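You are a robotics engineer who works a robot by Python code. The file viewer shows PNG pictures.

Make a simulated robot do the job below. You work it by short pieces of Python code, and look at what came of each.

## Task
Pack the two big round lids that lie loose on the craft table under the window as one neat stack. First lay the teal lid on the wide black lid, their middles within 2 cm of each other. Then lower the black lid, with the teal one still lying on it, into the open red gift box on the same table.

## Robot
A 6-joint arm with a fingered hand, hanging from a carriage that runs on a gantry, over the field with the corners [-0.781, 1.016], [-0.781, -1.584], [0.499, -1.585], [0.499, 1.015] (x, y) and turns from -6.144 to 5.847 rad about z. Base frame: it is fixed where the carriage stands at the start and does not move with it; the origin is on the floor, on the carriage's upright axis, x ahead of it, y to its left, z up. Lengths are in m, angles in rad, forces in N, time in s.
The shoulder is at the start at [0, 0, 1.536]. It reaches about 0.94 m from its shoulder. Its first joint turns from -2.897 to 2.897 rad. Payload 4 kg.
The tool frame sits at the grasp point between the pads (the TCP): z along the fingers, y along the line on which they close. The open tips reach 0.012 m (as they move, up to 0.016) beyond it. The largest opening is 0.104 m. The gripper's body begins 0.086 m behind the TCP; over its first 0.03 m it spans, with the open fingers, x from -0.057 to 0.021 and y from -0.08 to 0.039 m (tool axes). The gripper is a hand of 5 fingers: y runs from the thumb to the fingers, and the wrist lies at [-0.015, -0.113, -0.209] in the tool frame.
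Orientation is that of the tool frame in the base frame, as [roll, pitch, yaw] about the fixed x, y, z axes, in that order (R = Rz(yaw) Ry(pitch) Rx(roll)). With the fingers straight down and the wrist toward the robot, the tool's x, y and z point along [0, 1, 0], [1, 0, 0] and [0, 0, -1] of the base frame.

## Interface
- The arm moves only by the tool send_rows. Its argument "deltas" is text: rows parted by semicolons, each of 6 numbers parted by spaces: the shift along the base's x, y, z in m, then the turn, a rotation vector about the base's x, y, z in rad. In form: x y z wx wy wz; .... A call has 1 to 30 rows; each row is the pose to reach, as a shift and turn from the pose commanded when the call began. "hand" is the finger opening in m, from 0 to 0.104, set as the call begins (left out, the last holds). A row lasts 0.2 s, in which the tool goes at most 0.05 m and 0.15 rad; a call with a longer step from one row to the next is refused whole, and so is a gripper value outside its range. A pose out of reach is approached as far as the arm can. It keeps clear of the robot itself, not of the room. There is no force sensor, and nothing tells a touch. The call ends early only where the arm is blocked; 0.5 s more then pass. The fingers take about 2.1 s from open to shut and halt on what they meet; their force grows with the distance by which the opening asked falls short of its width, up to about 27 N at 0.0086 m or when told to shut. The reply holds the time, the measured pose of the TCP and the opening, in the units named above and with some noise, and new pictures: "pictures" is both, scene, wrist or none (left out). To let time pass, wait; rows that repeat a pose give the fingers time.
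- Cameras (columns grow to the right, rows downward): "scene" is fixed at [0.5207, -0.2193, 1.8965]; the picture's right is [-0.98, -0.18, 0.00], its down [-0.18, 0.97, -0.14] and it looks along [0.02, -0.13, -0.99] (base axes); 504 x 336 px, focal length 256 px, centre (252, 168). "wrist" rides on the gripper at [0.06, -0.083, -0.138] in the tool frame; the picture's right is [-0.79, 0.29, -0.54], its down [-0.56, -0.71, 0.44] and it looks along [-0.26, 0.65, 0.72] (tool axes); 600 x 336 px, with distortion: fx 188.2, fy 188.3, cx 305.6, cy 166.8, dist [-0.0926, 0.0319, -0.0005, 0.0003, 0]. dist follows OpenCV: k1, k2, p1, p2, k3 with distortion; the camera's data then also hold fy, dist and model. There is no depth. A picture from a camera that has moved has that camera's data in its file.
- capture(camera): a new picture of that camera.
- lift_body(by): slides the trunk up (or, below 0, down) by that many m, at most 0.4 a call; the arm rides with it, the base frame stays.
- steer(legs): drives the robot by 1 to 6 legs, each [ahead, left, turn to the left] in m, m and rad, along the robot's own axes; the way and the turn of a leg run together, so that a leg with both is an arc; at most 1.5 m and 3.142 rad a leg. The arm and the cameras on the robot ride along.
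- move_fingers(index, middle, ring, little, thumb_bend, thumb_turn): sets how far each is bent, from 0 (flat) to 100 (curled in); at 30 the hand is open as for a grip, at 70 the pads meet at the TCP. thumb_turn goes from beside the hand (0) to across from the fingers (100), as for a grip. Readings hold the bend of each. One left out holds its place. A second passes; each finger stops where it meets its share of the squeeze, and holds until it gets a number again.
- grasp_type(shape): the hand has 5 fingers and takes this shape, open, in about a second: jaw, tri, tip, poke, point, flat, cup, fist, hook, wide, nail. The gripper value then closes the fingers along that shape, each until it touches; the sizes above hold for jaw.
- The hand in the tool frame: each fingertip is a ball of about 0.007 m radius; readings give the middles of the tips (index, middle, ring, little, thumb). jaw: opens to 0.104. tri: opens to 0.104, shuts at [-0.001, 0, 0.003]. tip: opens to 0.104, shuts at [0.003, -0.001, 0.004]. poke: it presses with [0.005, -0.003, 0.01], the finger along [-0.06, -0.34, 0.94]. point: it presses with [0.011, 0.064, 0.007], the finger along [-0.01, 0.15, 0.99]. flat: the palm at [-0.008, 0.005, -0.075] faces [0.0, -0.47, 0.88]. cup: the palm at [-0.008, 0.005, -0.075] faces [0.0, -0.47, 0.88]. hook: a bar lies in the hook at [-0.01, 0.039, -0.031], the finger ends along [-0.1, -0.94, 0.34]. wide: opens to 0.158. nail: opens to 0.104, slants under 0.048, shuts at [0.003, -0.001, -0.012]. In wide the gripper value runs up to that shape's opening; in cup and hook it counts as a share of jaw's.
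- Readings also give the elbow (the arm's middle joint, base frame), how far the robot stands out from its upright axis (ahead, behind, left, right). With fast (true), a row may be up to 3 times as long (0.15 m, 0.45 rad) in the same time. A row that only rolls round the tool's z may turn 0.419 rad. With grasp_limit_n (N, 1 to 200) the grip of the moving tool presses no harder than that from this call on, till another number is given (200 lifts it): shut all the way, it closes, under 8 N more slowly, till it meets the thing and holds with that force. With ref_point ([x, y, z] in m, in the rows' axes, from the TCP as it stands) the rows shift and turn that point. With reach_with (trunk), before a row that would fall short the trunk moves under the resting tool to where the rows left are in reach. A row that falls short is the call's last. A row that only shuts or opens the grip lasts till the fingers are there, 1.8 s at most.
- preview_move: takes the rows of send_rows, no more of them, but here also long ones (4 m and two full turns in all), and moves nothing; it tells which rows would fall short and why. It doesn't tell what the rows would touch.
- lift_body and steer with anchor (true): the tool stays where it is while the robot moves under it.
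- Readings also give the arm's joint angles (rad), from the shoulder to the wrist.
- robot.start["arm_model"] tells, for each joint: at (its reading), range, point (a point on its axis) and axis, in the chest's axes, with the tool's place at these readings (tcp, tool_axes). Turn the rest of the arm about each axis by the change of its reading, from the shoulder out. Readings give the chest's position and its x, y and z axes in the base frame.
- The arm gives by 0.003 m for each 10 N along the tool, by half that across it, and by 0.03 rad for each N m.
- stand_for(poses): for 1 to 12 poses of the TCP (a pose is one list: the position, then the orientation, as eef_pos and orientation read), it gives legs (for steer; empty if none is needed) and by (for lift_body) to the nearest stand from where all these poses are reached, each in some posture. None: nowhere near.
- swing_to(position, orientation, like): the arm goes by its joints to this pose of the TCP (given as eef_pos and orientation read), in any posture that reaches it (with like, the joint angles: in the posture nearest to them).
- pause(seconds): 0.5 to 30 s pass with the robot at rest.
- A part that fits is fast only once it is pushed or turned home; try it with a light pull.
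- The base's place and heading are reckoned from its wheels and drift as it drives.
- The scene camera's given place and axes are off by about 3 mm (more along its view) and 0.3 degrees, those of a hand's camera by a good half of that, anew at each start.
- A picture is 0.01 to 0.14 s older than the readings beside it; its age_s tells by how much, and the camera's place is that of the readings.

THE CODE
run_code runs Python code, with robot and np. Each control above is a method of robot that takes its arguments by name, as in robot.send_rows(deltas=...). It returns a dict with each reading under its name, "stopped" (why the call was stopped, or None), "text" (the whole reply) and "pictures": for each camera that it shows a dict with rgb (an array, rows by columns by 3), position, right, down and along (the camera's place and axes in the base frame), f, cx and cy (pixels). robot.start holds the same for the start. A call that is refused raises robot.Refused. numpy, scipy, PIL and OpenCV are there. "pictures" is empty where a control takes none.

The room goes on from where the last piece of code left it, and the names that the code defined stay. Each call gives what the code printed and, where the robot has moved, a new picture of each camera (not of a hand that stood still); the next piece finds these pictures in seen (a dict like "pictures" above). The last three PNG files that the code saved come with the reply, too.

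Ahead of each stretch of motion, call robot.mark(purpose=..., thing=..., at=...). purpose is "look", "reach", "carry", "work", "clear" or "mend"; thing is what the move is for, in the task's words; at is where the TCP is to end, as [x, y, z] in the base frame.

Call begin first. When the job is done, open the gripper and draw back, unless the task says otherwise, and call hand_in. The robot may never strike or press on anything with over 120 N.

Request:
begin()

```text
The code runs in /workdir/runs/start0.
time: 0.0
eef_pos: [0.1953, -0.5179, 1.0194]
orientation: [3.141, 0.0, 1.571]
grip_width: 0.1035
shape: jaw
bend: [30.0, 30.0, 30.0, 30.0, 30.0, 98.0]
fingertips: [[0.0109, 0.0584, 0.0026], [-0.0099, 0.0589, 0.0033], [-0.0309, 0.0592, 0.0007], [-0.0556, 0.0557, -0.0179], [0.0001, -0.0588, 0.0026]]
joint angles: [1.56, 0.745, 0.0, 0.749, -1.459, -0.92, -0.126]
elbow: [0.0007, -0.2848, 1.285]
trunk travel left (down, up): [-0.566, 0.032]
robot x, y, heading: [-0.0029, 0.0012, 0.001]
stands out: [0.313, 0.094, 0.094, 0.58]
chest position: [-0.0002, 0.0005, 1.5363]
chest axes: [[1.0, 0.0, 0.0], [0.0, 1.0, 0.0], [0.0, 0.0, 1.0]]
at 0 s; pictures: scene, wrist
```

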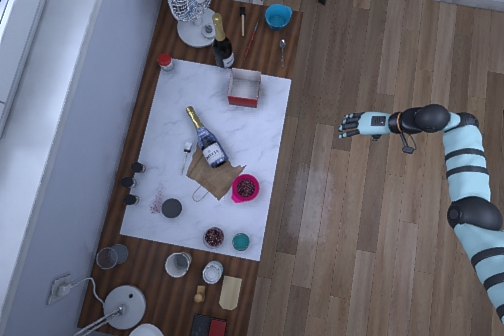

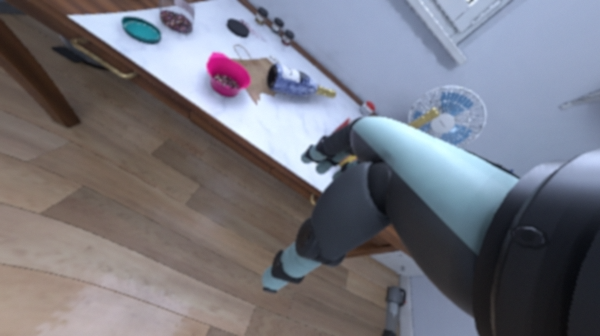

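```python
from PIL import Image
import cv2, os
st=robot.start
print(st.keys())
print(st['arm_model'])
for k,p in st['pictures'].items():
    print(k,{a:b for a,b in p.items() if a!='rgb'})
def zoom(p,box,s,name):
    im=Image.fromarray(np.asarray(p['rgb']).astype(np.uint8)).crop(box)
    im=im.resize((im.width*s,im.height*s),Image.BICUBIC); im.save(name)
zoom(st['pictures']['scene'],(80,0,330,336),4,'a.png')
zoom(st['pictures']['wrist'],(60,0,400,170),4,'b.png')
```

```text
dict_keys(['stopped', 'text', 'time', 'eef_pos', 'orientation', 'grip_width', 'shape', 'bend', 'fingertips', 'joint angles', 'elbow', 'trunk travel left (down, up)', 'robot x, y, heading', 'stands out', 'chest position', 'chest axes', 'pictures', 'arm_model'])
{'at': [1.56067, 0.7456, 0.0, 0.74892, -1.45997, -0.92049, -0.12636], 'range': [[-2.86234, 2.86234], [-1.15192, 2.16421], [0.0, 0.0], [0.03491, 2.56563], [-1.46608, 1.46608], [-2.00713, 2.00713], [-3.00197, 3.00197]], 'point': [[0.0, 0.0, 0.1028], [0.0, 0.0, 0.0], [0.0008, -0.0765, -0.0828], [0.0028, -0.2826, -0.2507], [0.0053, -0.5249, -0.3069], [0.083, -0.5328, -0.3075], [0.1252, -0.5328, -0.3634]], 'axis': [[0.0, 0.0, -1.0], [-0.9999, -0.0101, 0.0], [0.0, 0.0, 0.0], [-0.9999, -0.0101, 0.0], [-0.0008, 0.0762, -0.9971], [-0.1007, -0.992, -0.0758], [0.6018, -0.0001, -0.7987]], 'slides': [False, False, False, False, False, False, False], 'tcp': [0.1965, -0.5178, -0.5167], 'tool_axes': [[0.0001, 1.0, 0.0], [1.0, -0.0001, -0.0001], [-0.0001, 0.0, -1.0]]}
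scene {'position': array([ 0.5207, -0.2193,  1.8965]), 'right': array([-0.9835, -0.181 ,  0.    ]), 'down': array([-0.1793,  0.9744, -0.1359]), 'along': array([ 0.0246, -0.1337, -0.9907]), 'f': 256.2, 'cx': 252.0, 'cy': 168.0, 'age_s': 0.051}
wrist {'position': array([ 0.1128, -0.4573,  1.1573]), 'right': array([ 0.2889, -0.7887,  0.5429]), 'down': array([-0.707 , -0.558 , -0.4345]), 'along': array([ 0.6455, -0.2582, -0.7188]), 'f': 188.2, 'cx': 305.6, 'cy': 166.8, 'fy': 188.3, 'dist': array([-0.0926,  0.0319, -0.0005,  0.0003,  0.    ]), 'model': 'radial', 'age_s': 0.02}
at 0 s; pictures: a.png, b.png
```

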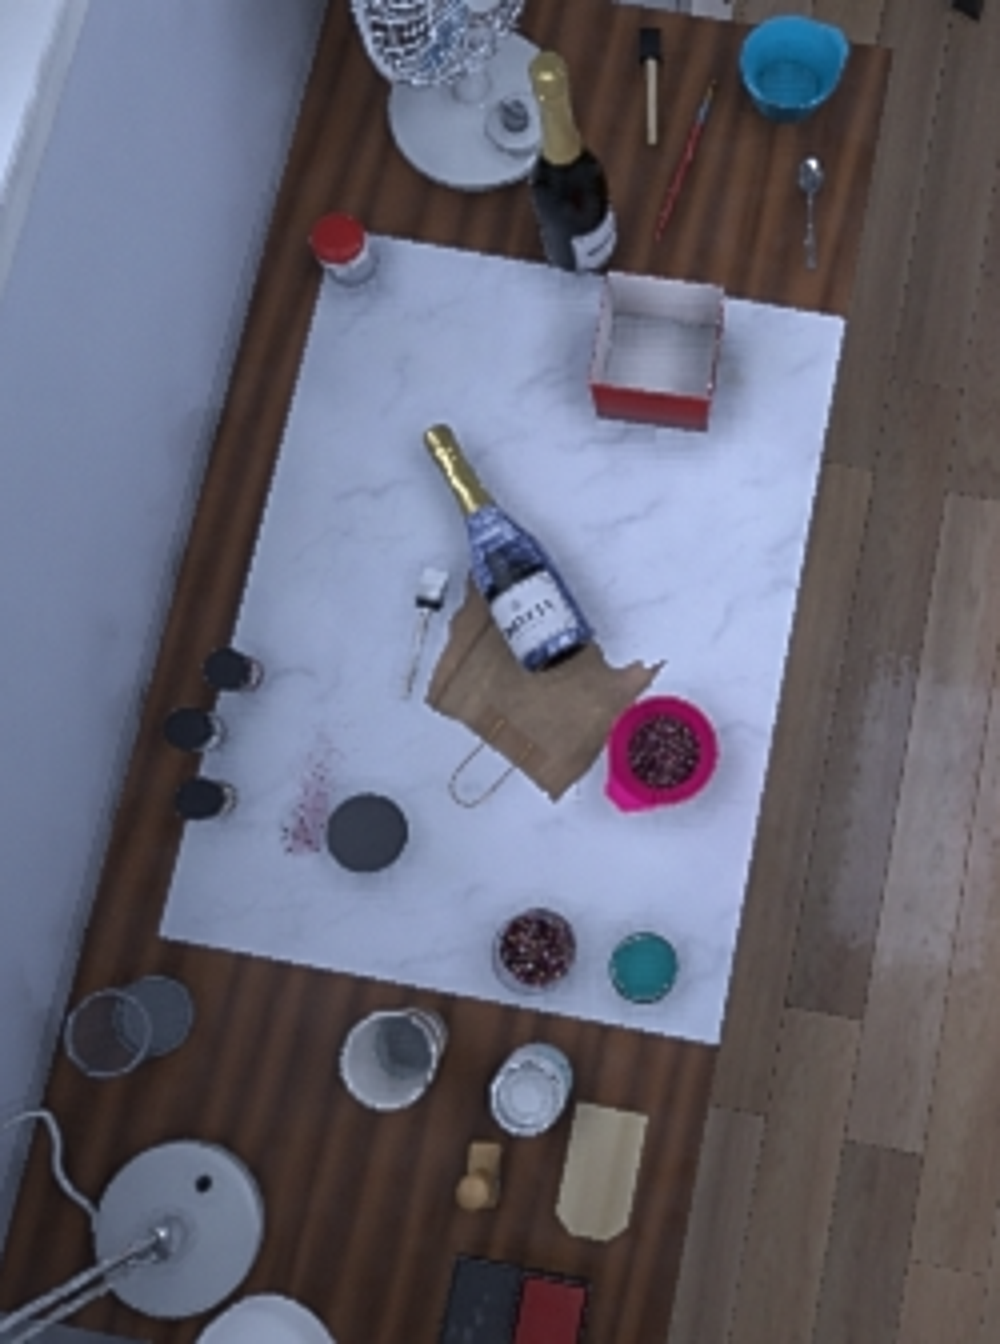

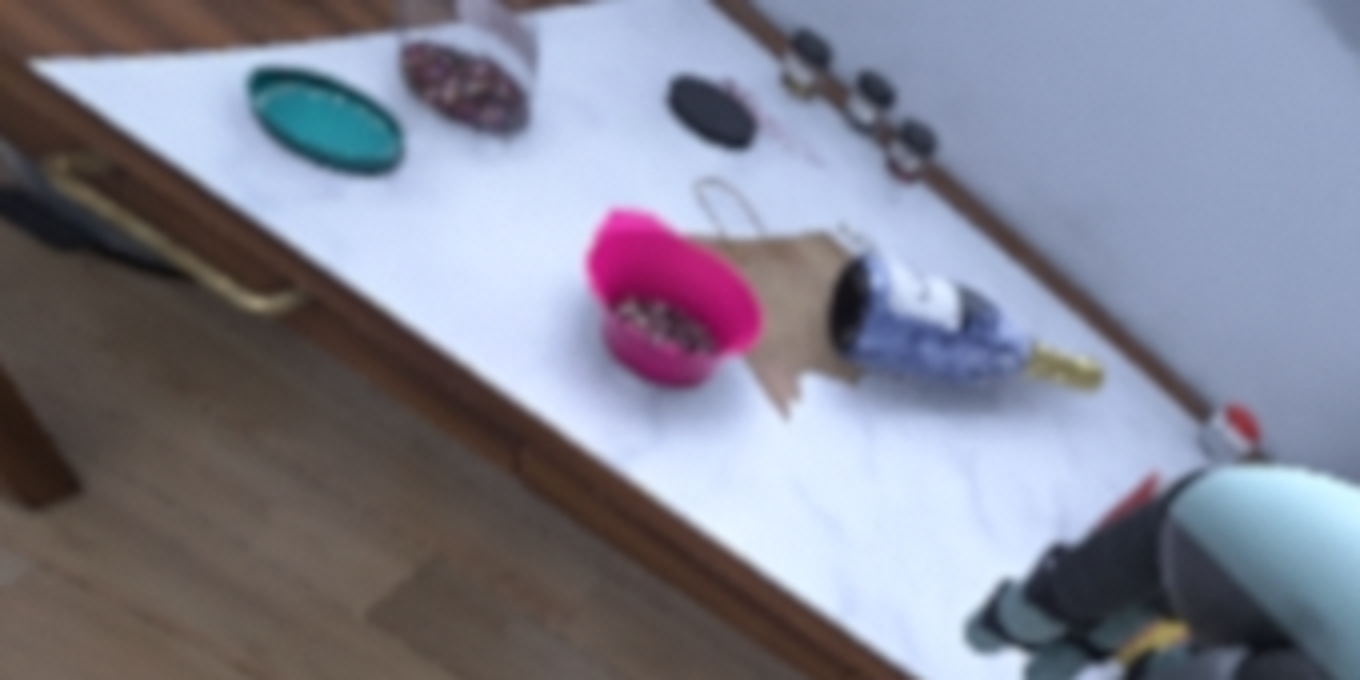

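```python
def avg(cam,n=6):
    ps=[robot.capture(camera=cam)['pictures'][cam] for _ in range(n)]
    p=dict(ps[-1]); p['rgb']=np.mean([q['rgb'].astype(float) for q in ps],0)
    for k in ('position','right','down','along'): p[k]=np.mean([q[k] for q in ps],0)
    return p
def ray(p,u,v):
    if 'dist' in p:
        K=np.array([[p['f'],0,p['cx']],[0,p['fy'],p['cy']],[0,0,1]])
        x,y=cv2.undistortPointsIter(np.array([[[u,v]]],float),K,np.array(p['dist']),None,None,(3,100,1e-9))[0,0]
    else: x,y=(u-p['cx'])/p['f'],(v-p['cy'])/p['f']
    d=p['right']*x+p['down']*y+p['along']; return d/np.linalg.norm(d)
def onz(p,u,v,z):
    d=ray(p,u,v); return p['position']+d*(z-p['position'][2])/d[2]
def proj(p,X):
    X=np.atleast_2d(X)-p['position']
    z=X@p['along']; x=X@p['right']/z; y=X@p['down']/z
    if 'dist' in p:
        k1,k2,p1,p2,k3=p['dist']; r2=x*x+y*y; f=1+k1*r2+k2*r2*r2+k3*r2**3
        x,y=x*f+2*p1*x*y+p2*(r2+2*x*x), y*f+p1*(r2+2*y*y)+2*p2*x*y
    return np.c_[x*p['f']+p['cx'],y*p.get('fy',p['f'])+p['cy']]
def tri(obs):
    A=np.zeros((3,3));b=np.zeros(3)
    for p,u,v in obs:
        d=ray(p,u,v);M=np.eye(3)-np.outer(d,d);A+=M;b+=M@p['position']
    X=np.linalg.solve(A,b)
    return X,[np.round(proj(p,X)[0]-[u,v],2) for p,u,v in obs]
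S0=avg('scene');W0=avg('wrist')
zoom(S0,(150,160,270,290),8,'a.png')
zoom(S0,(205,35,285,115),12,'b.png')
zoom(W0,(60,0,300,110),6,'c.png')
print(tri([(S0,80+720/4-.5,1043/4-.5),(W0,60+28/4-.5,62/4-.5)]))
print(tri([(S0,80+644/4-.5,967/4-.5),(W0,60+325/4-.5,118/4-.5)]))
print(tri([(S0,80+367/4-.5,832/4-.5),(W0,60+712/4-.5,110/4-.5)]))
print(tri([(S0,80+660/4-.5,662/4-.5),(W0,60+787/4-.5,417/4-.5)]))
```

```text
(array([0.44208605, 0.01737117, 0.74698615]), [array([0.49, 0.69]), array([3.39, 1.44])])
(array([ 0.53644877, -0.04529717,  0.754747  ]), [array([0.64, 1.16]), array([2.93, 1.21])])
(array([ 0.86513723, -0.13157558,  0.75360665]), [array([0.28, 1.13]), array([1.32, 0.64])])
(array([ 0.58424506, -0.37863427,  0.74189421]), [array([0.11, 0.86]), array([1.23, 0.44])])
at 0 s; pictures: a.png, b.png, c.png
```

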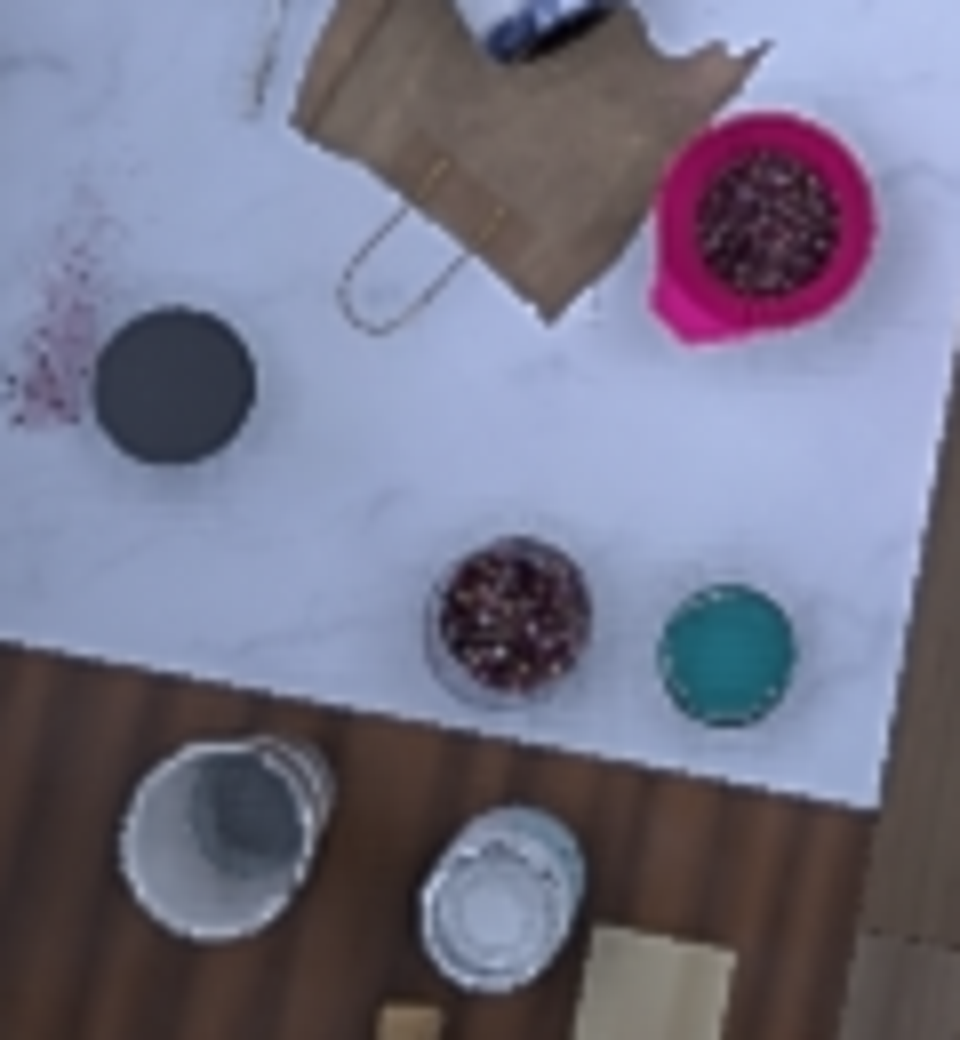

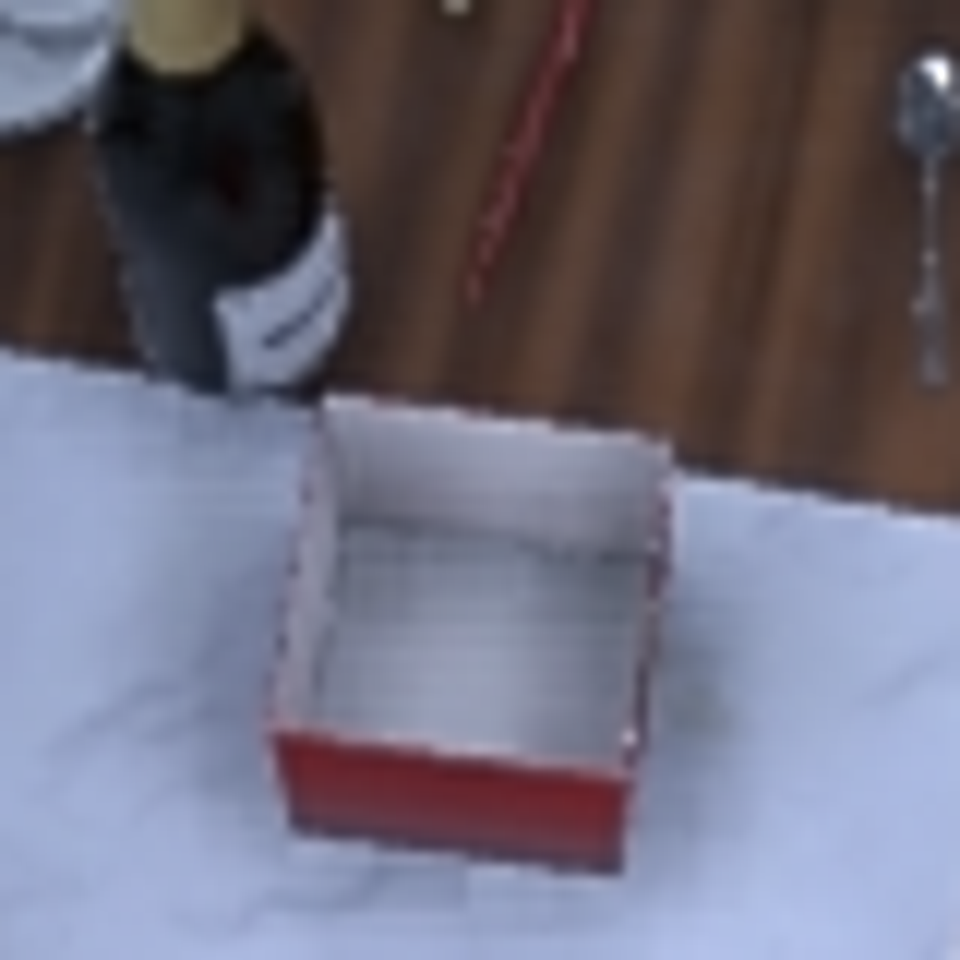

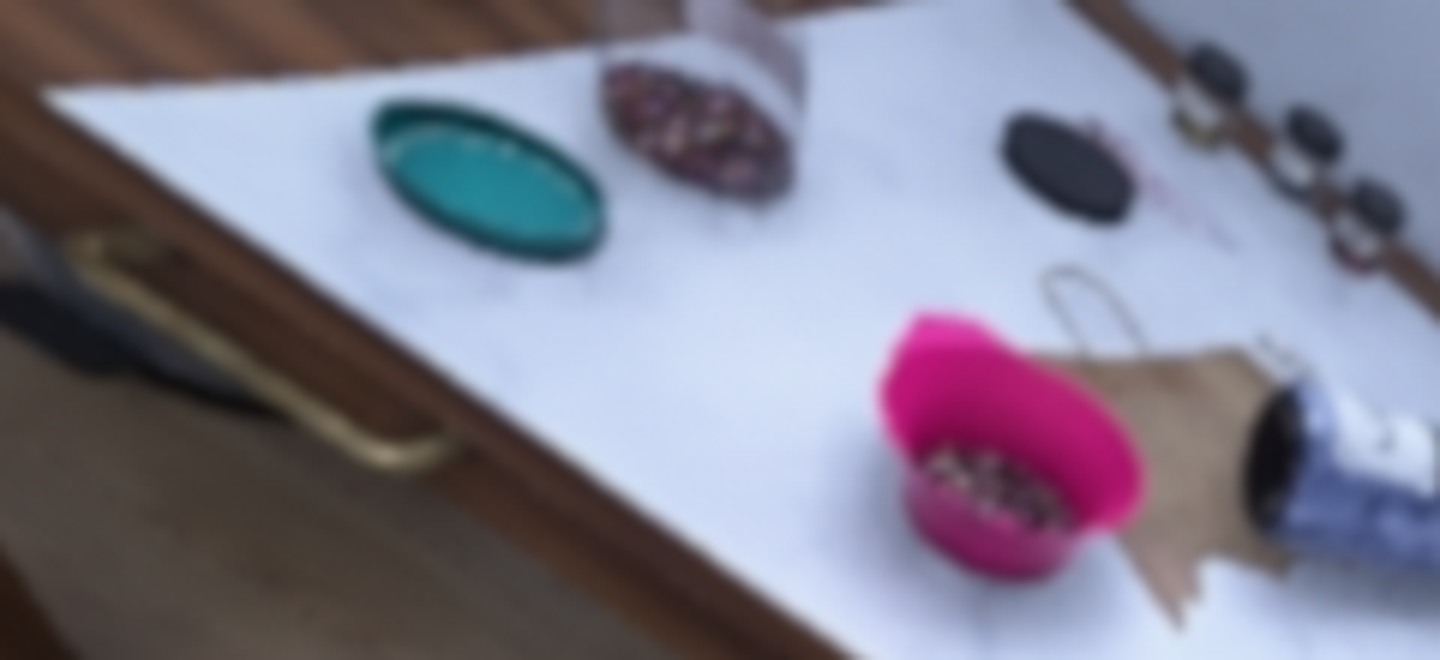

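```python
np.set_printoptions(precision=4,suppress=True)
def A(u,v): return (150+u/8-.5,160+v/8-.5)
def B(u,v): return (205+u/12-.5,35+v/12-.5)
zt=0.745
for n,pts,z in [('teal',[(658,655),(797,655),(728,583),(728,727)],0.757),('black',[(94,385),(257,385),(176,306),(174,465)],0.757),('jar bottom',[(440,615),(592,615),(516,537),(516,695)],0.76),('jar top',[(424,625),(585,625),(505,708)],0.83),('pink',[(655,222),(877,222),(768,112),(768,333),(690,343)],0.80)]:
    P=np.array([onz(S0,*A(*q),z) for q in pts]);print(n,P,P[:2].mean(0),np.linalg.norm(P[0]-P[1]),np.linalg.norm(P[2]-P[-1]))
bot=[(292,830),(622,873)]
print('bottom',[onz(S0,*B(*q),zt) for q in bot])
for z in (0.80,0.81,0.82,0.83,0.84):
    P=np.array([onz(S0,*B(*q),z) for q in [(270,730),(633,775),(675,438),(322,395)]]);print(z,P[:,:2].ravel(),P.mean(0),[round(np.linalg.norm(P[i]-P[(i+1)%4]),4) for i in range(4)])
print('inner floor',[onz(S0,*B(*q),zt+.003) for q in [(342,522),(645,555)]])
print('bottle',onz(S0,80+580/4,245/4,zt+.02),onz(S0,80+546/4,68/4,zt+.3))
print('mat',[onz(S0,80+u/4,v/4,zt) for u,v in [(720,1043),(845,320),(160,937)]])
print('cup',onz(S0,*A(210,840),zt+.11),'jar2',onz(S0,*A(495,915),zt+.1),onz(S0,*A(520,870),zt))
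```

```text
teal [[ 0.5771 -0.0426  0.757 ]
 [ 0.5033 -0.0562  0.757 ]
 [ 0.547  -0.0867  0.757 ]
 [ 0.5329 -0.0125  0.757 ]] [ 0.5402 -0.0494  0.757 ] 0.07505673650106677 0.07552289392780967
black [[ 0.9095 -0.1279  0.757 ]
 [ 0.8214 -0.1441  0.757 ]
 [ 0.8748 -0.1782  0.757 ]
 [ 0.8567 -0.0937  0.757 ]] [ 0.8655 -0.136   0.757 ] 0.08957363242014198 0.08639929220999856
jar bottom [[ 0.6968 -0.0423  0.76  ]
 [ 0.616  -0.0572  0.76  ]
 [ 0.6647 -0.0902  0.76  ]
 [ 0.648  -0.0088  0.76  ]] [ 0.6564 -0.0498  0.76  ] 0.08207175637433868 0.08307961761300113
jar top [[ 0.6929 -0.0469  0.83  ]
 [ 0.6127 -0.0617  0.83  ]
 [ 0.6443 -0.0145  0.83  ]] [ 0.6528 -0.0543  0.83  ] 0.08152430899987313 0.0
pink [[ 0.6196 -0.2696  0.8   ]
 [ 0.5029 -0.2911  0.8   ]
 [ 0.5711 -0.3387  0.8   ]
 [ 0.5494 -0.2227  0.8   ]
 [ 0.5891 -0.21    0.8   ]] [ 0.5613 -0.2803  0.8   ] 0.11865996816061178 0.12989557607947755
bottom [array([ 0.7116, -0.6551,  0.745 ]), array([ 0.5813, -0.6612,  0.745 ])]
0.8 [ 0.7181 -0.6712  0.5812 -0.6784  0.5895 -0.8133  0.7246 -0.8061] [ 0.6534 -0.7423  0.8   ] [np.float64(0.1371), np.float64(0.1351), np.float64(0.1354), np.float64(0.1351)]
0.81 [ 0.7163 -0.6671  0.5807 -0.6742  0.5888 -0.8079  0.7228 -0.8008] [ 0.6521 -0.7375  0.81  ] [np.float64(0.1358), np.float64(0.1339), np.float64(0.1341), np.float64(0.1338)]
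0.82 [ 0.7145 -0.663   0.5801 -0.6701  0.5882 -0.8025  0.7209 -0.7954] [ 0.6509 -0.7327  0.82  ] [np.float64(0.1346), np.float64(0.1326), np.float64(0.1329), np.float64(0.1326)]
0.83 [ 0.7127 -0.6588  0.5796 -0.6659  0.5876 -0.797   0.719  -0.7901] [ 0.6497 -0.7279  0.83  ] [np.float64(0.1333), np.float64(0.1314), np.float64(0.1317), np.float64(0.1314)]
0.84 [ 0.7109 -0.6547  0.579  -0.6617  0.5869 -0.7916  0.7172 -0.7847] [ 0.6485 -0.7232  0.84  ] [np.float64(0.1321), np.float64(0.1302), np.float64(0.1304), np.float64(0.1302)]
inner floor [array([ 0.7162, -0.7827,  0.748 ]), array([ 0.5957, -0.7908,  0.748 ])]
bottle [ 0.7666 -0.85    0.765 ] [ 0.77   -0.8579  1.045 ]
mat [array([0.4421, 0.017 , 0.745 ]), array([ 0.442 , -0.8245,  0.745 ]), array([1.0651, 0.0181, 0.745 ])]
cup [0.7704 0.0678 0.855 ] jar2 [0.6276 0.0797 0.845 ] [0.6292 0.083  0.745 ]
at 0 s; pictures: none, as the robot has not moved
```

```python
from scipy.spatial.transform import Rotation as Rot
from scipy.optimize import least_squares
am=st['arm_model']; q0=np.array(am['at']); rng=np.array(am['range']); PT=np.array(am['point']); AX=np.array(am['axis'])
R0=np.array(am['tool_axes']).T; T0=np.array(am['tcp'])
def fk(q):
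    R=np.eye(3);t=np.zeros(3);pts=[]
    for i in range(7):
        pts.append(R@PT[i]+t)
        if i==2: continue
        Ri=Rot.from_rotvec(AX[i]/np.linalg.norm(AX[i])*(q[i]-q0[i])).as_matrix()
        t=t+R@(PT[i]-Ri@PT[i]);R=R@Ri
    return R@T0+t,R@R0,np.array(pts)
idx=[0,1,3,4,5,6]
def ik(p,R,qi=None):
    qi=np.array([0,.5,0,.8,0,-.5,0.]) if qi is None else np.array(qi,float)
    def f(x):
        q=np.zeros(7);q[idx]=x;t,Rr,_=fk(q)
        return np.r_[t-p,0.2*Rot.from_matrix(Rr@R.T).as_rotvec()]
    r=least_squares(f,np.clip(qi[idx],rng[idx,0]+1e-3,rng[idx,1]-1e-3),bounds=(rng[idx,0],rng[idx,1]))
    q=np.zeros(7);q[idx]=r.x;return q,np.linalg.norm(r.fun)
def Rdown(az): return Rot.from_euler('xyz',[np.pi,0,np.pi/2+np.radians(az)]).as_matrix()
def ori(az): return [np.pi,0,np.pi/2+np.radians(az)]
tg={'teal':[.54,-.049,.757],'tealup':[.54,-.049,.90],'black':[.865,-.136,.757],'blackup':[.865,-.136,.90],'box':[.649,-.725,.76],'boxup':[.649,-.725,.90]}
print(robot.stand_for(poses=[list(v)+ori(-42) for v in tg.values()])['text'])
for c in [(.25,-.2,1.35),(.3,-.2,1.35),(.3,-.25,1.40),(.35,-.25,1.40),(.25,-.15,1.3),(.25,-.25,1.3),(.3,-.15,1.35)]:
    print(c)
    for k,v in tg.items():
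        q,e=ik(np.array(v)-c,Rdown(-42));print('  ',k,np.round(q,2),round(e,4),np.round(fk(q)[2][3]+c,2))
```

```text
legs: None
by: None
(0.25, -0.2, 1.35)
   teal [-1.01 -0.14  0.    1.76  1.47 -0.97  0.21] 0.0486 [ 0.24 -0.21  0.97]
   tealup [-0.94 -0.29  0.    2.28  1.47 -0.99 -0.06] 0.1059 [ 0.21 -0.26  0.98]
   black [-0.35  0.63  0.    0.71  0.87 -0.8   0.29] 0.0 [ 0.49 -0.11  1.07]
   blackup [-0.39  0.7   0.    1.09  1.43 -0.99 -0.38] 0.0 [ 0.5  -0.1   1.09]
   box [ 1.02  0.59  0.    0.82 -0.24 -0.77 -0.06] 0.0 [ 0.38 -0.4   1.06]
   boxup [ 1.06  0.59  0.    1.27 -0.54 -1.18  0.24] 0.0 [ 0.37 -0.41  1.06]
(0.3, -0.2, 1.35)
   teal [-1.14 -0.27  0.    1.86  1.47 -1.01  0.33] 0.0618 [ 0.27 -0.26  0.98]
   tealup [-1.04 -0.42  0.    2.37  1.47 -1.03  0.06] 0.116 [ 0.24 -0.3   0.99]
   black [-0.4   0.47  0.    1.01  1.03 -0.88  0.14] 0.0 [ 0.49 -0.12  1.03]
   blackup [-0.41  0.53  0.    1.38  1.47 -1.   -0.45] 0.0234 [ 0.5  -0.11  1.04]
   box [ 1.12  0.49  0.    0.99 -0.34 -0.84 -0.05] 0.0 [ 0.39 -0.39  1.04]
   boxup [ 1.17  0.54  0.    1.36 -0.78 -1.2   0.39] 0.0 [ 0.39 -0.41  1.05]
(0.3, -0.25, 1.4)
   teal [-1.25 -0.07  0.    1.49  1.47 -1.01  0.51] 0.046 [ 0.3  -0.24  1.02]
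   tealup [-1.16 -0.29  0.    2.12  1.47 -1.02  0.22] 0.1086 [ 0.27 -0.31  1.03]
   black [-0.48  0.57  0.    0.64  0.87 -0.74  0.46] 0.0 [ 0.51 -0.14  1.1 ]
   blackup [-0.52  0.59  0.    1.13  1.45 -0.96 -0.25] 0.0 [ 0.51 -0.13  1.11]
   box [ 1.06  0.38  0.    1.01 -0.27 -0.75 -0.08] 0.0 [ 0.38 -0.4   1.06]
   boxup [ 1.1   0.37  0.    1.47 -0.59 -1.16  0.25] 0.0 [ 0.38 -0.4   1.06]
(0.35, -0.25, 1.4)
   teal [-1.4  -0.17  0.    1.58  1.47 -1.07  0.64] 0.0606 [ 0.35 -0.27  1.02]
   tealup [-1.29 -0.39  0.    2.2   1.47 -1.07  0.36] 0.1209 [ 0.32 -0.35  1.04]
   black [-0.55  0.4   0.    0.93  1.02 -0.83  0.33] 0.0 [ 0.51 -0.16  1.07]
   blackup [-0.55  0.41  0.    1.4   1.47 -0.96 -0.28] 0.0227 [ 0.51 -0.15  1.07]
   box [ 1.17  0.3   0.    1.12 -0.37 -0.79 -0.09] 0.0 [ 0.41 -0.39  1.05]
   boxup [ 1.23  0.33  0.    1.54 -0.82 -1.17  0.37] 0.0 [ 0.4  -0.4   1.06]
(0.25, -0.15, 1.3)
   teal [-0.88 -0.27  0.    2.04  1.47 -0.97  0.02] 0.0578 [ 0.21 -0.2   0.93]
   tealup [-0.81 -0.37  0.    2.49  1.47 -1.   -0.23] 0.1118 [ 0.18 -0.22  0.94]
   black [-0.28  0.57  0.    1.    1.01 -0.92  0.  ] 0.0 [ 0.48 -0.09  1.  ]
   blackup [-0.29  0.69  0.    1.26  1.47 -1.04 -0.57] 0.0191 [ 0.51 -0.07  1.04]
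   box [ 1.07  0.74  0.    0.71 -0.29 -0.81 -0.06] 0.0 [ 0.38 -0.4   1.05]
   boxup [ 1.11  0.76  0.    1.11 -0.64 -1.19  0.3 ] 0.0 [ 0.38 -0.41  1.05]
(0.25, -0.25, 1.3)
   teal [-1.06 -0.12  0.    1.86  1.47 -0.98  0.18] 0.0787 [ 0.25 -0.26  0.92]
   tealup [-1.02 -0.23  0.    2.33  1.47 -0.97 -0.05] 0.1357 [ 0.22 -0.29  0.93]
   black [-0.46  0.69  0.    0.77  1.07 -0.88  0.16] 0.0 [ 0.49 -0.13  1.03]
   blackup [-0.46  0.81  0.    1.02  1.47 -0.98 -0.38] 0.0232 [ 0.52 -0.12  1.07]
   box [ 0.97  0.42  0.    1.26 -0.28 -1.03  0.05] 0.0 [ 0.36 -0.41  0.97]
   boxup [ 1.06  0.58  0.    1.49 -1.02 -1.34  0.74] 0.0 [ 0.37 -0.46  1.01]
(0.3, -0.15, 1.35)
   teal [-1.06 -0.35  0.    1.94  1.47 -1.    0.26] 0.0504 [ 0.25 -0.23  0.98]
   tealup [-0.93 -0.49  0.    2.44  1.47 -1.03 -0.03] 0.1016 [ 0.21 -0.26  1.  ]
   black [-0.3   0.41  0.    1.1   0.97 -0.89  0.08] 0.0 [ 0.48 -0.09  1.02]
   blackup [-0.32  0.5   0.    1.44  1.47 -1.03 -0.54] 0.0177 [ 0.5  -0.08  1.04]
   box [ 1.15  0.69  0.    0.63 -0.32 -0.69 -0.13] 0.0 [ 0.41 -0.4   1.08]
   boxup [ 1.19  0.66  0.    1.14 -0.66 -1.12  0.23] 0.0 [ 0.4  -0.39  1.08]
at 0 s; pictures: scene, wrist
```

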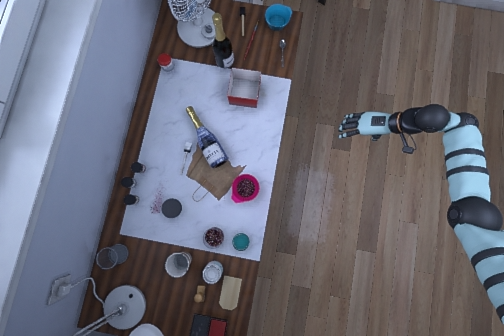

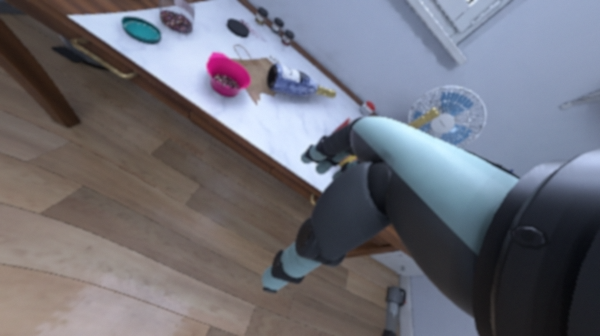

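```python
import itertools,time
def margin(q): return np.min(np.minimum(q-rng[:,0],rng[:,1]-q)[idx]*np.array([1,1,0.7,1,1,1]))
t0=time.time();res=[]
tg=[([.54,-.049,.757],-38),([.54,-.049,.88],-38),([.865,-.136,.757],-30),([.865,-.136,.88],-30),([.649,-.725,.76],-42),([.649,-.725,.88],-42)]
for c in itertools.product([.15,.2,.25,.3,.35,.4],[-.2,-.1,0,.1,.2],[1.35,1.42,1.49]):
    ms=[]
    for v,az in tg:
        q,e=ik(np.array(v)-c,Rdown(az));ms.append(margin(q) if e<1e-3 else -e)
    res.append((min(ms),min(ms[:4]),min(ms[2:]),c,np.round(ms,2)))
for k in range(3):
    print(k)
    for r in sorted(res,key=lambda r:-r[k])[:6]: print(r[3:])
print(time.time()-t0)
```

```text
0
((0.3, -0.2, 1.49), array([ 0.14, -0.05, -0.01,  0.68, -0.03,  0.6 ]))
((0.25, -0.2, 1.49), array([ 0.27, -0.03, -0.04,  0.56, -0.05,  0.46]))
((0.2, -0.2, 1.42), array([ 0.07, -0.05, -0.03,  0.53, -0.03,  0.57]))
((0.3, -0.1, 1.42), array([-0.  , -0.05,  0.67,  0.62, -0.05,  0.22]))
((0.2, -0.1, 1.35), array([-0.01, -0.06,  0.45,  0.64, -0.05, -0.01]))
((0.15, -0.2, 1.42), array([ 0.21, -0.04, -0.06, -0.01, -0.05,  0.33]))
1
((0.4, 0.1, 1.49), array([ 0.6 ,  0.34,  0.6 ,  0.77, -0.21, -0.14]))
((0.35, 0.1, 1.49), array([ 0.66,  0.34,  0.38,  0.88, -0.22, -0.15]))
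((0.35, 0.2, 1.42), array([ 0.56,  0.29,  0.51,  0.88, -0.25, -0.2 ]))
((0.4, 0.2, 1.49), array([ 0.76,  0.41,  0.28,  0.85, -0.28, -0.22]))
((0.3, 0.1, 1.42), array([ 0.5 ,  0.22,  0.54,  0.87, -0.19, -0.14]))
((0.4, 0, 1.49), array([ 0.34,  0.21,  0.71,  0.69, -0.14, -0.07]))
2
((0.3, -0.2, 1.42), array([-0.02, -0.08,  0.58,  0.4 ,  0.35,  0.79]))
((0.2, -0.2, 1.35), array([-0.03, -0.08,  0.32,  0.49,  0.35,  0.73]))
((0.25, -0.2, 1.35), array([-0.04, -0.09,  0.62,  0.27,  0.55,  0.84]))
((0.35, -0.2, 1.42), array([-0.04, -0.09,  0.74,  0.24,  0.5 ,  0.86]))
((0.4, -0.2, 1.42), array([-0.06, -0.1 ,  0.65,  0.08,  0.57,  0.72]))
((0.3, -0.2, 1.35), array([-0.06, -0.1 ,  0.62,  0.04,  0.67,  0.79]))
25.87216877937317
at 0 s; pictures: none, as the robot has not moved
```

```python
c=np.array([.35,.12,1.456])
for v,az in [([.54,-.049,.757],-42),([.54,-.049,.88],-42),([.70,-.12,.89],-42),([.865,-.136,.757],-42),([.865,-.136,.90],-42)]:
    q,e=ik(np.array(v)-c,Rdown(az));print(np.round(q,2),round(e,4),round(margin(q),2))
def show(r):
    for k in ('stopped','time','eef_pos','orientation','grip_width','bend','fingertips','joint angles','robot x, y, heading','chest position'): print(k,r.get(k))
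robot.mark(purpose='reach',thing='teal lid',at=[.54,-.049,.757])
r=robot.steer(legs=[[.353,.119,0]]);show(r)
r=robot.lift_body(by=-0.08)
r=robot.grasp_type(shape='tri');show(r)
```

```text
[ 0.89 -0.51  0.    1.74 -0.11 -0.59 -0.06] 0.0 0.58
[ 0.95 -0.6   0.    2.18 -0.21 -0.93  0.  ] 0.0 0.27
[ 0.53 -0.14  0.    1.89  0.26 -1.1  -0.08] 0.0 0.48
[ 0.39  0.39  0.    0.79  0.24 -0.55  0.15] 0.0 0.53
[ 0.35  0.29  0.    1.41  0.46 -1.04 -0.09] 0.0 0.81
stopped None
time 2.5
eef_pos [0.5472, -0.4008, 1.0185]
orientation [-3.141, -0.001, 1.564]
grip_width 0.1035
bend [30.0, 30.0, 30.0, 30.0, 30.0, 98.0]
fingertips [[0.0109, 0.0584, 0.0026], [-0.0099, 0.0589, 0.0033], [-0.0309, 0.0592, 0.0007], [-0.0556, 0.0557, -0.0179], [0.0001, -0.0588, 0.0026]]
joint angles [1.56, 0.745, 0.0, 0.749, -1.459, -0.922, -0.126]
robot x, y, heading [0.3562, 0.1236, -0.0]
chest position [0.3526, 0.1196, 1.5357]
stopped None
time 4.9
eef_pos [0.5471, -0.3993, 0.9382]
orientation [-3.141, -0.001, 1.564]
grip_width 0.1038
bend [30.0, 30.0, 93.0, 93.0, 30.0, 98.0]
fingertips [[0.0109, 0.0584, 0.0026], [-0.0099, 0.0589, 0.0033], [-0.0263, -0.0073, -0.0508], [-0.0416, -0.0096, -0.0569], [0.0001, -0.0588, 0.0026]]
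joint angles [1.56, 0.745, 0.0, 0.75, -1.463, -0.922, -0.122]
robot x, y, heading [0.3565, 0.1238, -0.0]
chest position [0.3544, 0.1208, 1.456]
at 5 s; pictures: scene, wrist
```

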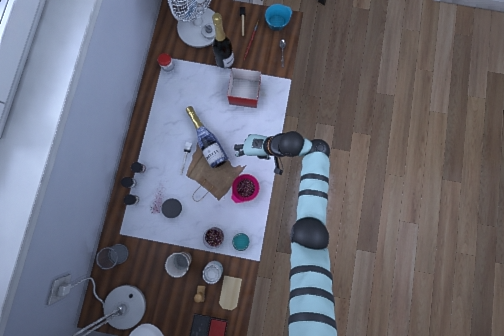

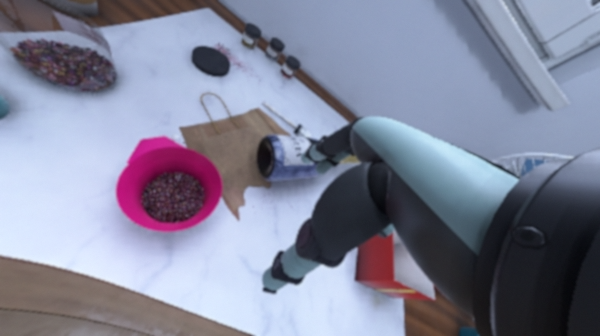

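```python
def state(n=8):
    rs=[robot.capture(camera='wrist') for _ in range(n)]
    return rs
rs=state(6)
print(rs[0]['text'])
print([r['pictures']['wrist']['position'] for r in rs])
S1=avg('scene');W1=avg('wrist')
zoom(W1,(0,0,300,240),4,'a.png')
zoom(S1,(200,110,340,200),8,'b.png')
```

```text
taken
[array([ 0.4649, -0.3377,  1.0765]), array([ 0.4649, -0.3377,  1.0765]), array([ 0.4649, -0.3377,  1.0765]), array([ 0.4649, -0.3377,  1.0765]), array([ 0.4649, -0.3377,  1.0765]), array([ 0.4649, -0.3377,  1.0765])]
at 5 s; pictures: a.png, b.png
```

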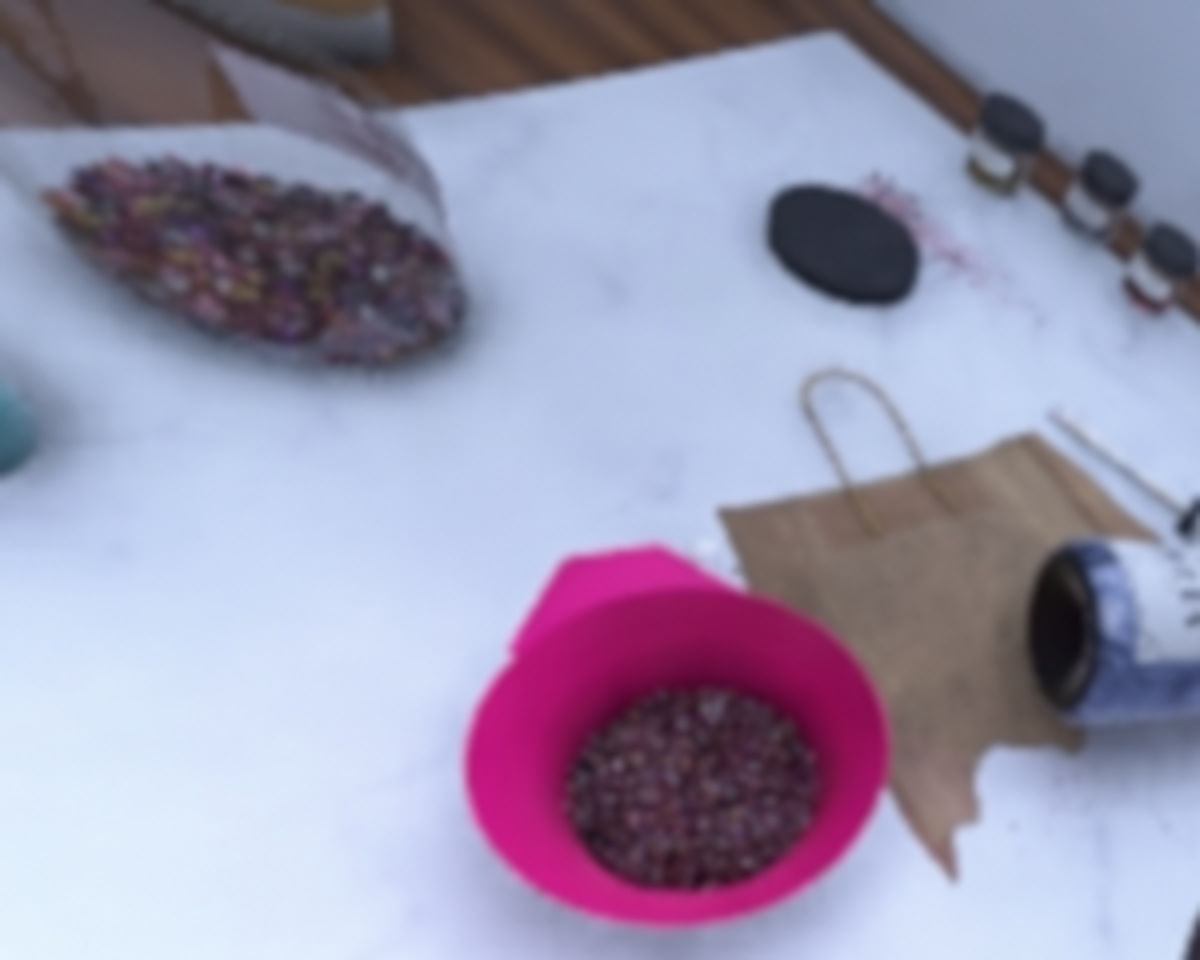

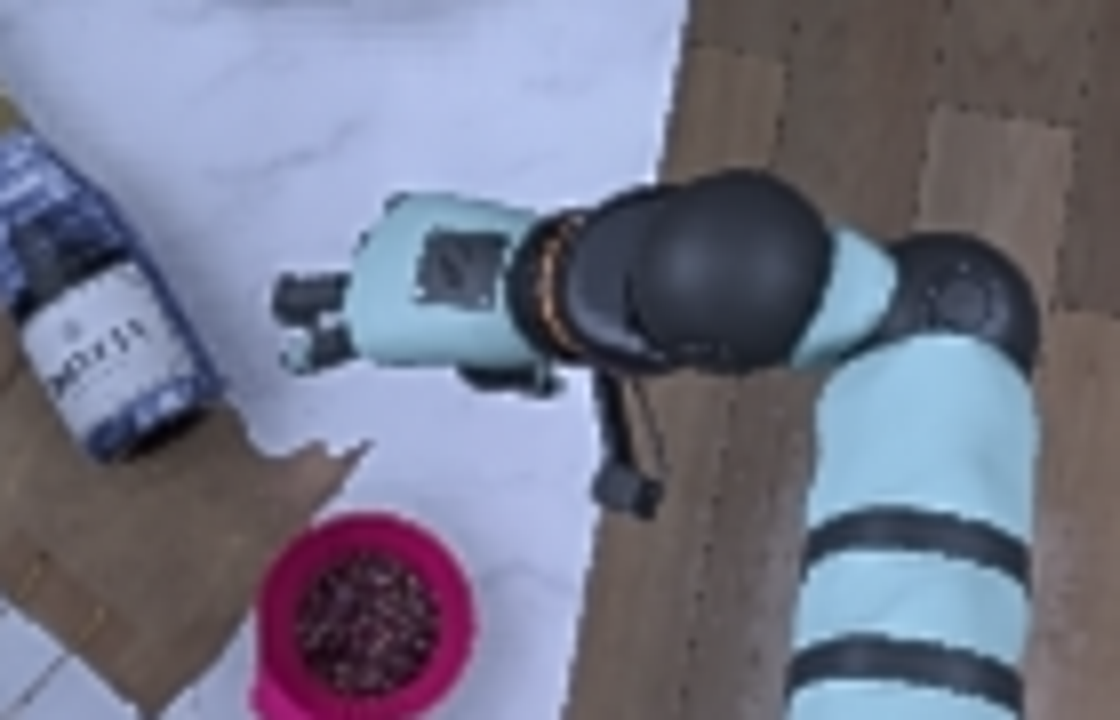

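```python
def Rof(o): return Rot.from_euler('xyz',o).as_matrix()
cur={'p':np.array(r['eef_pos']),'R':Rof(r['orientation'])}
def rows_to(way,R1=None,step=0.04,ease=True,minrows=2):
    """smooth path through the waypoints, from the commanded pose"""
    P=np.array([cur['p']]+[np.array(w,float) for w in way])
    if len(P)>2:
        for _ in range(3):
            Q=[P[0]]
            for i in range(len(P)-1):
                a,b=P[i],P[i+1]
                if i>0: Q.append(.75*a+.25*b)
                if i<len(P)-2: Q.append(.25*a+.75*b)
            Q.append(P[-1]);P=np.array(Q)
    s=np.r_[0,np.cumsum(np.linalg.norm(np.diff(P,axis=0),axis=1))]
    w=np.zeros(3) if R1 is None else Rot.from_matrix(R1@cur['R'].T).as_rotvec()
    k=1.3 if ease else 1
    n=max(minrows,int(np.ceil(k*s[-1]/step)),int(np.ceil(k*np.linalg.norm(w)/0.13)))
    t=np.arange(1,n+1)/n
    if ease: t=0.5*t+0.5*(0.5-0.5*np.cos(np.pi*t))
    rows=[np.r_[[np.interp(ti*s[-1],s,P[:,j]) for j in range(3)]-cur['p'],w*ti] for ti in t]
    return np.array(rows)
def txt(rows): return '; '.join(' '.join('%.5f'%x for x in q) for q in rows)
def go(way,R1=None,step=0.04,ease=True,minrows=2,**kw):
    rows=rows_to(way,R1,step,ease,minrows)
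    r=robot.send_rows(deltas=txt(rows),**kw)
    if r['stopped']: 
        print('STOPPED',r['text']);cur['p']=np.array(r['eef_pos']);cur['R']=Rof(r['orientation'])
    else:
        cur['p']=cur['p']+rows[-1,:3];cur['R']=Rot.from_rotvec(rows[-1,3:]).as_matrix()@cur['R']
    return r
rows=rows_to([[.532,-.049,.86]],Rdown(-42),step=0.045)
pv=robot.preview_move(deltas=txt(rows));print(pv['text'])
```

```text
would fall short: row 1, 2, 3, 4, 5, 6, 7, 8, 9, 10, 11 (row 1: joint 4 at its end (1 is at the shoulder); short by 0.018 m and 0.035 rad; another posture of the arm reaches the last pose; with reach_with the robot looks for a place from which the rows are in reach)
fingertips at the last pose, as now bent (base frame): [[0.583, -0.079, 0.858], [0.57, -0.096, 0.857], [0.509, -0.063, 0.912], [0.497, -0.073, 0.918], [0.489, -0.01, 0.859]]
at 5 s; pictures: scene, wrist
```

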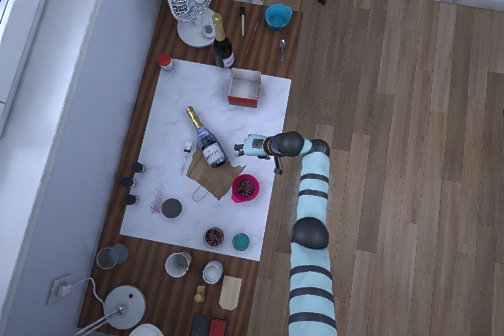

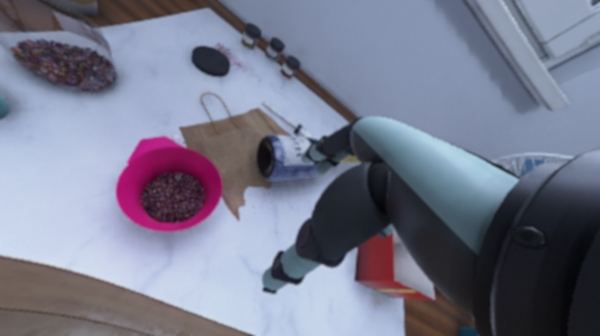

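```python
qn=np.array(r['joint angles']);ch=np.array([0.3535,0.1203,1.456])
tgt=np.array([.532,-.049,.86])
qt,e=ik(tgt-ch,Rdown(-42));print(qt,e)
for t in np.linspace(0,1,9):
    p,R,pts=fk(qn+(qt-qn)*t);print(p+ch,np.degrees(Rot.from_matrix(R).as_euler('xyz')))
print()
n=13;t=np.arange(1,n+1)/n
tp=0.4*t+0.6*(0.5-0.5*np.cos(np.pi*t)); tr=1-(1-t)**2.2
w=Rot.from_matrix(Rdown(-42)@cur['R'].T).as_rotvec()
rows=np.c_[np.outer(tp,tgt-cur['p']),np.outer(tr,w)]
q=qn
for k in rows:
    q,e=ik(cur['p']+k[:3]-ch,Rot.from_rotvec(k[3:]).as_matrix()@cur['R'],q);print(k,q.round(2),round(e,4))
print(robot.preview_move(deltas=txt(rows))['text'])
```

```text
[ 1.075  -0.612   0.      2.1199 -0.3167 -0.8655 -0.0326] 3.100518027803557e-11
[ 0.5501 -0.3966  0.9392] [-179.9217   -0.1314   90.0126]
[ 0.578  -0.3651  0.8943] [-179.717    -0.3319   84.7563]
[ 0.5979 -0.3257  0.8581] [-179.5532   -0.4475   79.4991]
[ 0.6091 -0.2805  0.8315] [-179.4431   -0.4877   74.2426]
[ 0.6109 -0.2318  0.8153] [-179.3976   -0.4641   68.9877]
[ 0.6033 -0.182   0.8101] [-179.4254   -0.3895   63.7355]
[ 0.5869 -0.1335  0.8159] [-179.5328   -0.2777   58.4865]
[ 0.5627 -0.0885  0.8327] [-179.7238   -0.143    53.2413]
[ 0.532 -0.049  0.86 ] [-180.    0.   48.]

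[-0.0006  0.0138 -0.0031 -0.0002 -0.     -0.1173] [ 1.57  0.63  0.    0.96 -1.47 -0.93  0.03] 0.0022
[-0.0014  0.0336 -0.0075 -0.0004 -0.0001 -0.2234] [ 1.57  0.52  0.    1.16 -1.47 -0.94  0.17] 0.0036
[-0.0025  0.0588 -0.0131 -0.0005 -0.0001 -0.3185] [ 1.57  0.4   0.    1.35 -1.47 -0.96  0.28] 0.0028
[-0.0038  0.0885 -0.0198 -0.0007 -0.0001 -0.4028] [ 1.57  0.29  0.    1.51 -1.47 -0.98  0.38] 0.0004
[-0.0052  0.1217 -0.0272 -0.0008 -0.0001 -0.4767] [ 1.56  0.17  0.    1.65 -1.43 -1.01  0.43] 0.0
[-0.0068  0.1571 -0.0351 -0.0009 -0.0001 -0.5402] [ 1.55  0.05  0.    1.78 -1.36 -1.02  0.42] 0.0
[-0.0083  0.1932 -0.0431 -0.001  -0.0002 -0.5937] [ 1.54 -0.09  0.    1.89 -1.25 -1.03  0.37] 0.0
[-0.0099  0.2286 -0.051  -0.001  -0.0002 -0.6375] [ 1.51 -0.22  0.    1.97 -1.1  -1.03  0.28] 0.0
[-0.0113  0.2618 -0.0584 -0.0011 -0.0002 -0.6719] [ 1.46 -0.34  0.    2.04 -0.92 -1.01  0.17] 0.0
[-0.0126  0.2915 -0.0651 -0.0011 -0.0002 -0.6974] [ 1.38 -0.44  0.    2.08 -0.74 -0.97  0.07] 0.0
[-0.0137  0.3167 -0.0707 -0.0012 -0.0002 -0.7144] [ 1.29 -0.52  0.    2.1  -0.57 -0.93  0.01] 0.0
[-0.0145  0.3365 -0.0751 -0.0012 -0.0002 -0.7237] [ 1.17 -0.58  0.    2.11 -0.43 -0.89 -0.02] 0.0
[-0.0151  0.3503 -0.0782 -0.0012 -0.0002 -0.7262] [ 1.08 -0.61  0.    2.12 -0.32 -0.87 -0.03] 0.0
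would fall short: row 1, 2, 3, 4, 5, 6, 7, 8, 9, 10, 11, 12, 13 (row 1: joint 4 at its end (1 is at the shoulder); short by 0.012 m and 0.087 rad; another posture of the arm reaches the last pose; with reach_with the robot looks for a place from which the rows are in reach)
fingertips at the last pose, as now bent (base frame): [[0.583, -0.079, 0.858], [0.57, -0.096, 0.857], [0.509, -0.063, 0.912], [0.497, -0.073, 0.918], [0.489, -0.01, 0.859]]
at 5 s; pictures: scene, wrist
```

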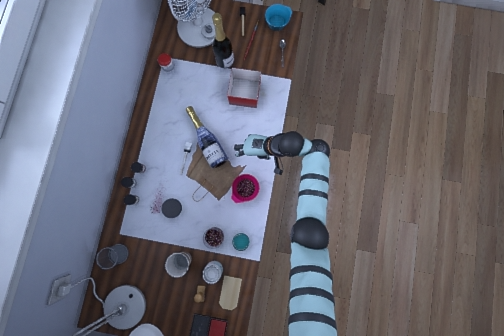

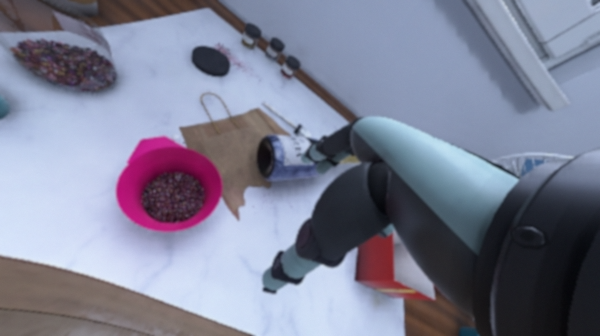

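```python
d=tgt-cur['p']
tz=1-(1-t)**4
rows=np.c_[tp*d[0]+0.012*np.sin(np.pi*t),tp*d[1],tz*d[2],np.outer(tr,w)]
q=qn
for k in rows:
    q,e=ik(cur['p']+k[:3]-ch,Rot.from_rotvec(k[3:]).as_matrix()@cur['R'],q);print(k,q.round(2),round(e,4))
print(robot.preview_move(deltas=txt(rows))['text'])
```

```text
[ 0.0023  0.0138 -0.0214 -0.0002 -0.     -0.1173] [ 1.56  0.62  0.    0.92 -1.4  -0.92 -0.05] 0.0
[ 0.0041  0.0336 -0.0381 -0.0004 -0.0001 -0.2234] [ 1.55  0.5   0.    1.09 -1.34 -0.93  0.02] 0.0
[ 0.0054  0.0588 -0.0508 -0.0005 -0.0001 -0.3185] [ 1.54  0.37  0.    1.25 -1.29 -0.94  0.09] 0.0
[ 0.0061  0.0885 -0.0602 -0.0007 -0.0001 -0.4028] [ 1.53  0.25  0.    1.41 -1.23 -0.96  0.14] 0.0
[ 0.006   0.1217 -0.067  -0.0008 -0.0001 -0.4767] [ 1.51  0.12  0.    1.55 -1.17 -0.97  0.17] 0.0
[ 0.0051  0.1571 -0.0716 -0.0009 -0.0001 -0.5402] [ 1.49  0.    0.    1.69 -1.09 -0.99  0.17] 0.0
[ 0.0036  0.1932 -0.0747 -0.001  -0.0002 -0.5937] [ 1.46 -0.12  0.    1.8  -0.99 -0.99  0.15] 0.0
[ 0.0014  0.2286 -0.0765 -0.001  -0.0002 -0.6375] [ 1.42 -0.24  0.    1.9  -0.87 -0.99  0.11] 0.0
[-0.0014  0.2618 -0.0775 -0.0011 -0.0002 -0.6719] [ 1.37 -0.35  0.    1.97 -0.74 -0.97  0.07] 0.0
[-0.0046  0.2915 -0.078  -0.0011 -0.0002 -0.6974] [ 1.3  -0.44  0.    2.03 -0.61 -0.94  0.02] 0.0
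[-0.0081  0.3167 -0.0782 -0.0012 -0.0002 -0.7144] [ 1.22 -0.52  0.    2.07 -0.49 -0.91 -0.01] 0.0
[-0.0116  0.3365 -0.0782 -0.0012 -0.0002 -0.7237] [ 1.14 -0.57  0.    2.1  -0.39 -0.89 -0.03] 0.0
[-0.0151  0.3503 -0.0782 -0.0012 -0.0002 -0.7262] [ 1.08 -0.61  0.    2.12 -0.32 -0.87 -0.03] 0.0
every row is in reach
fingertips at the last pose, as now bent (base frame): [[0.583, -0.079, 0.858], [0.57, -0.096, 0.857], [0.509, -0.063, 0.912], [0.497, -0.073, 0.918], [0.489, -0.01, 0.859]]
at 5 s; pictures: scene, wrist
```

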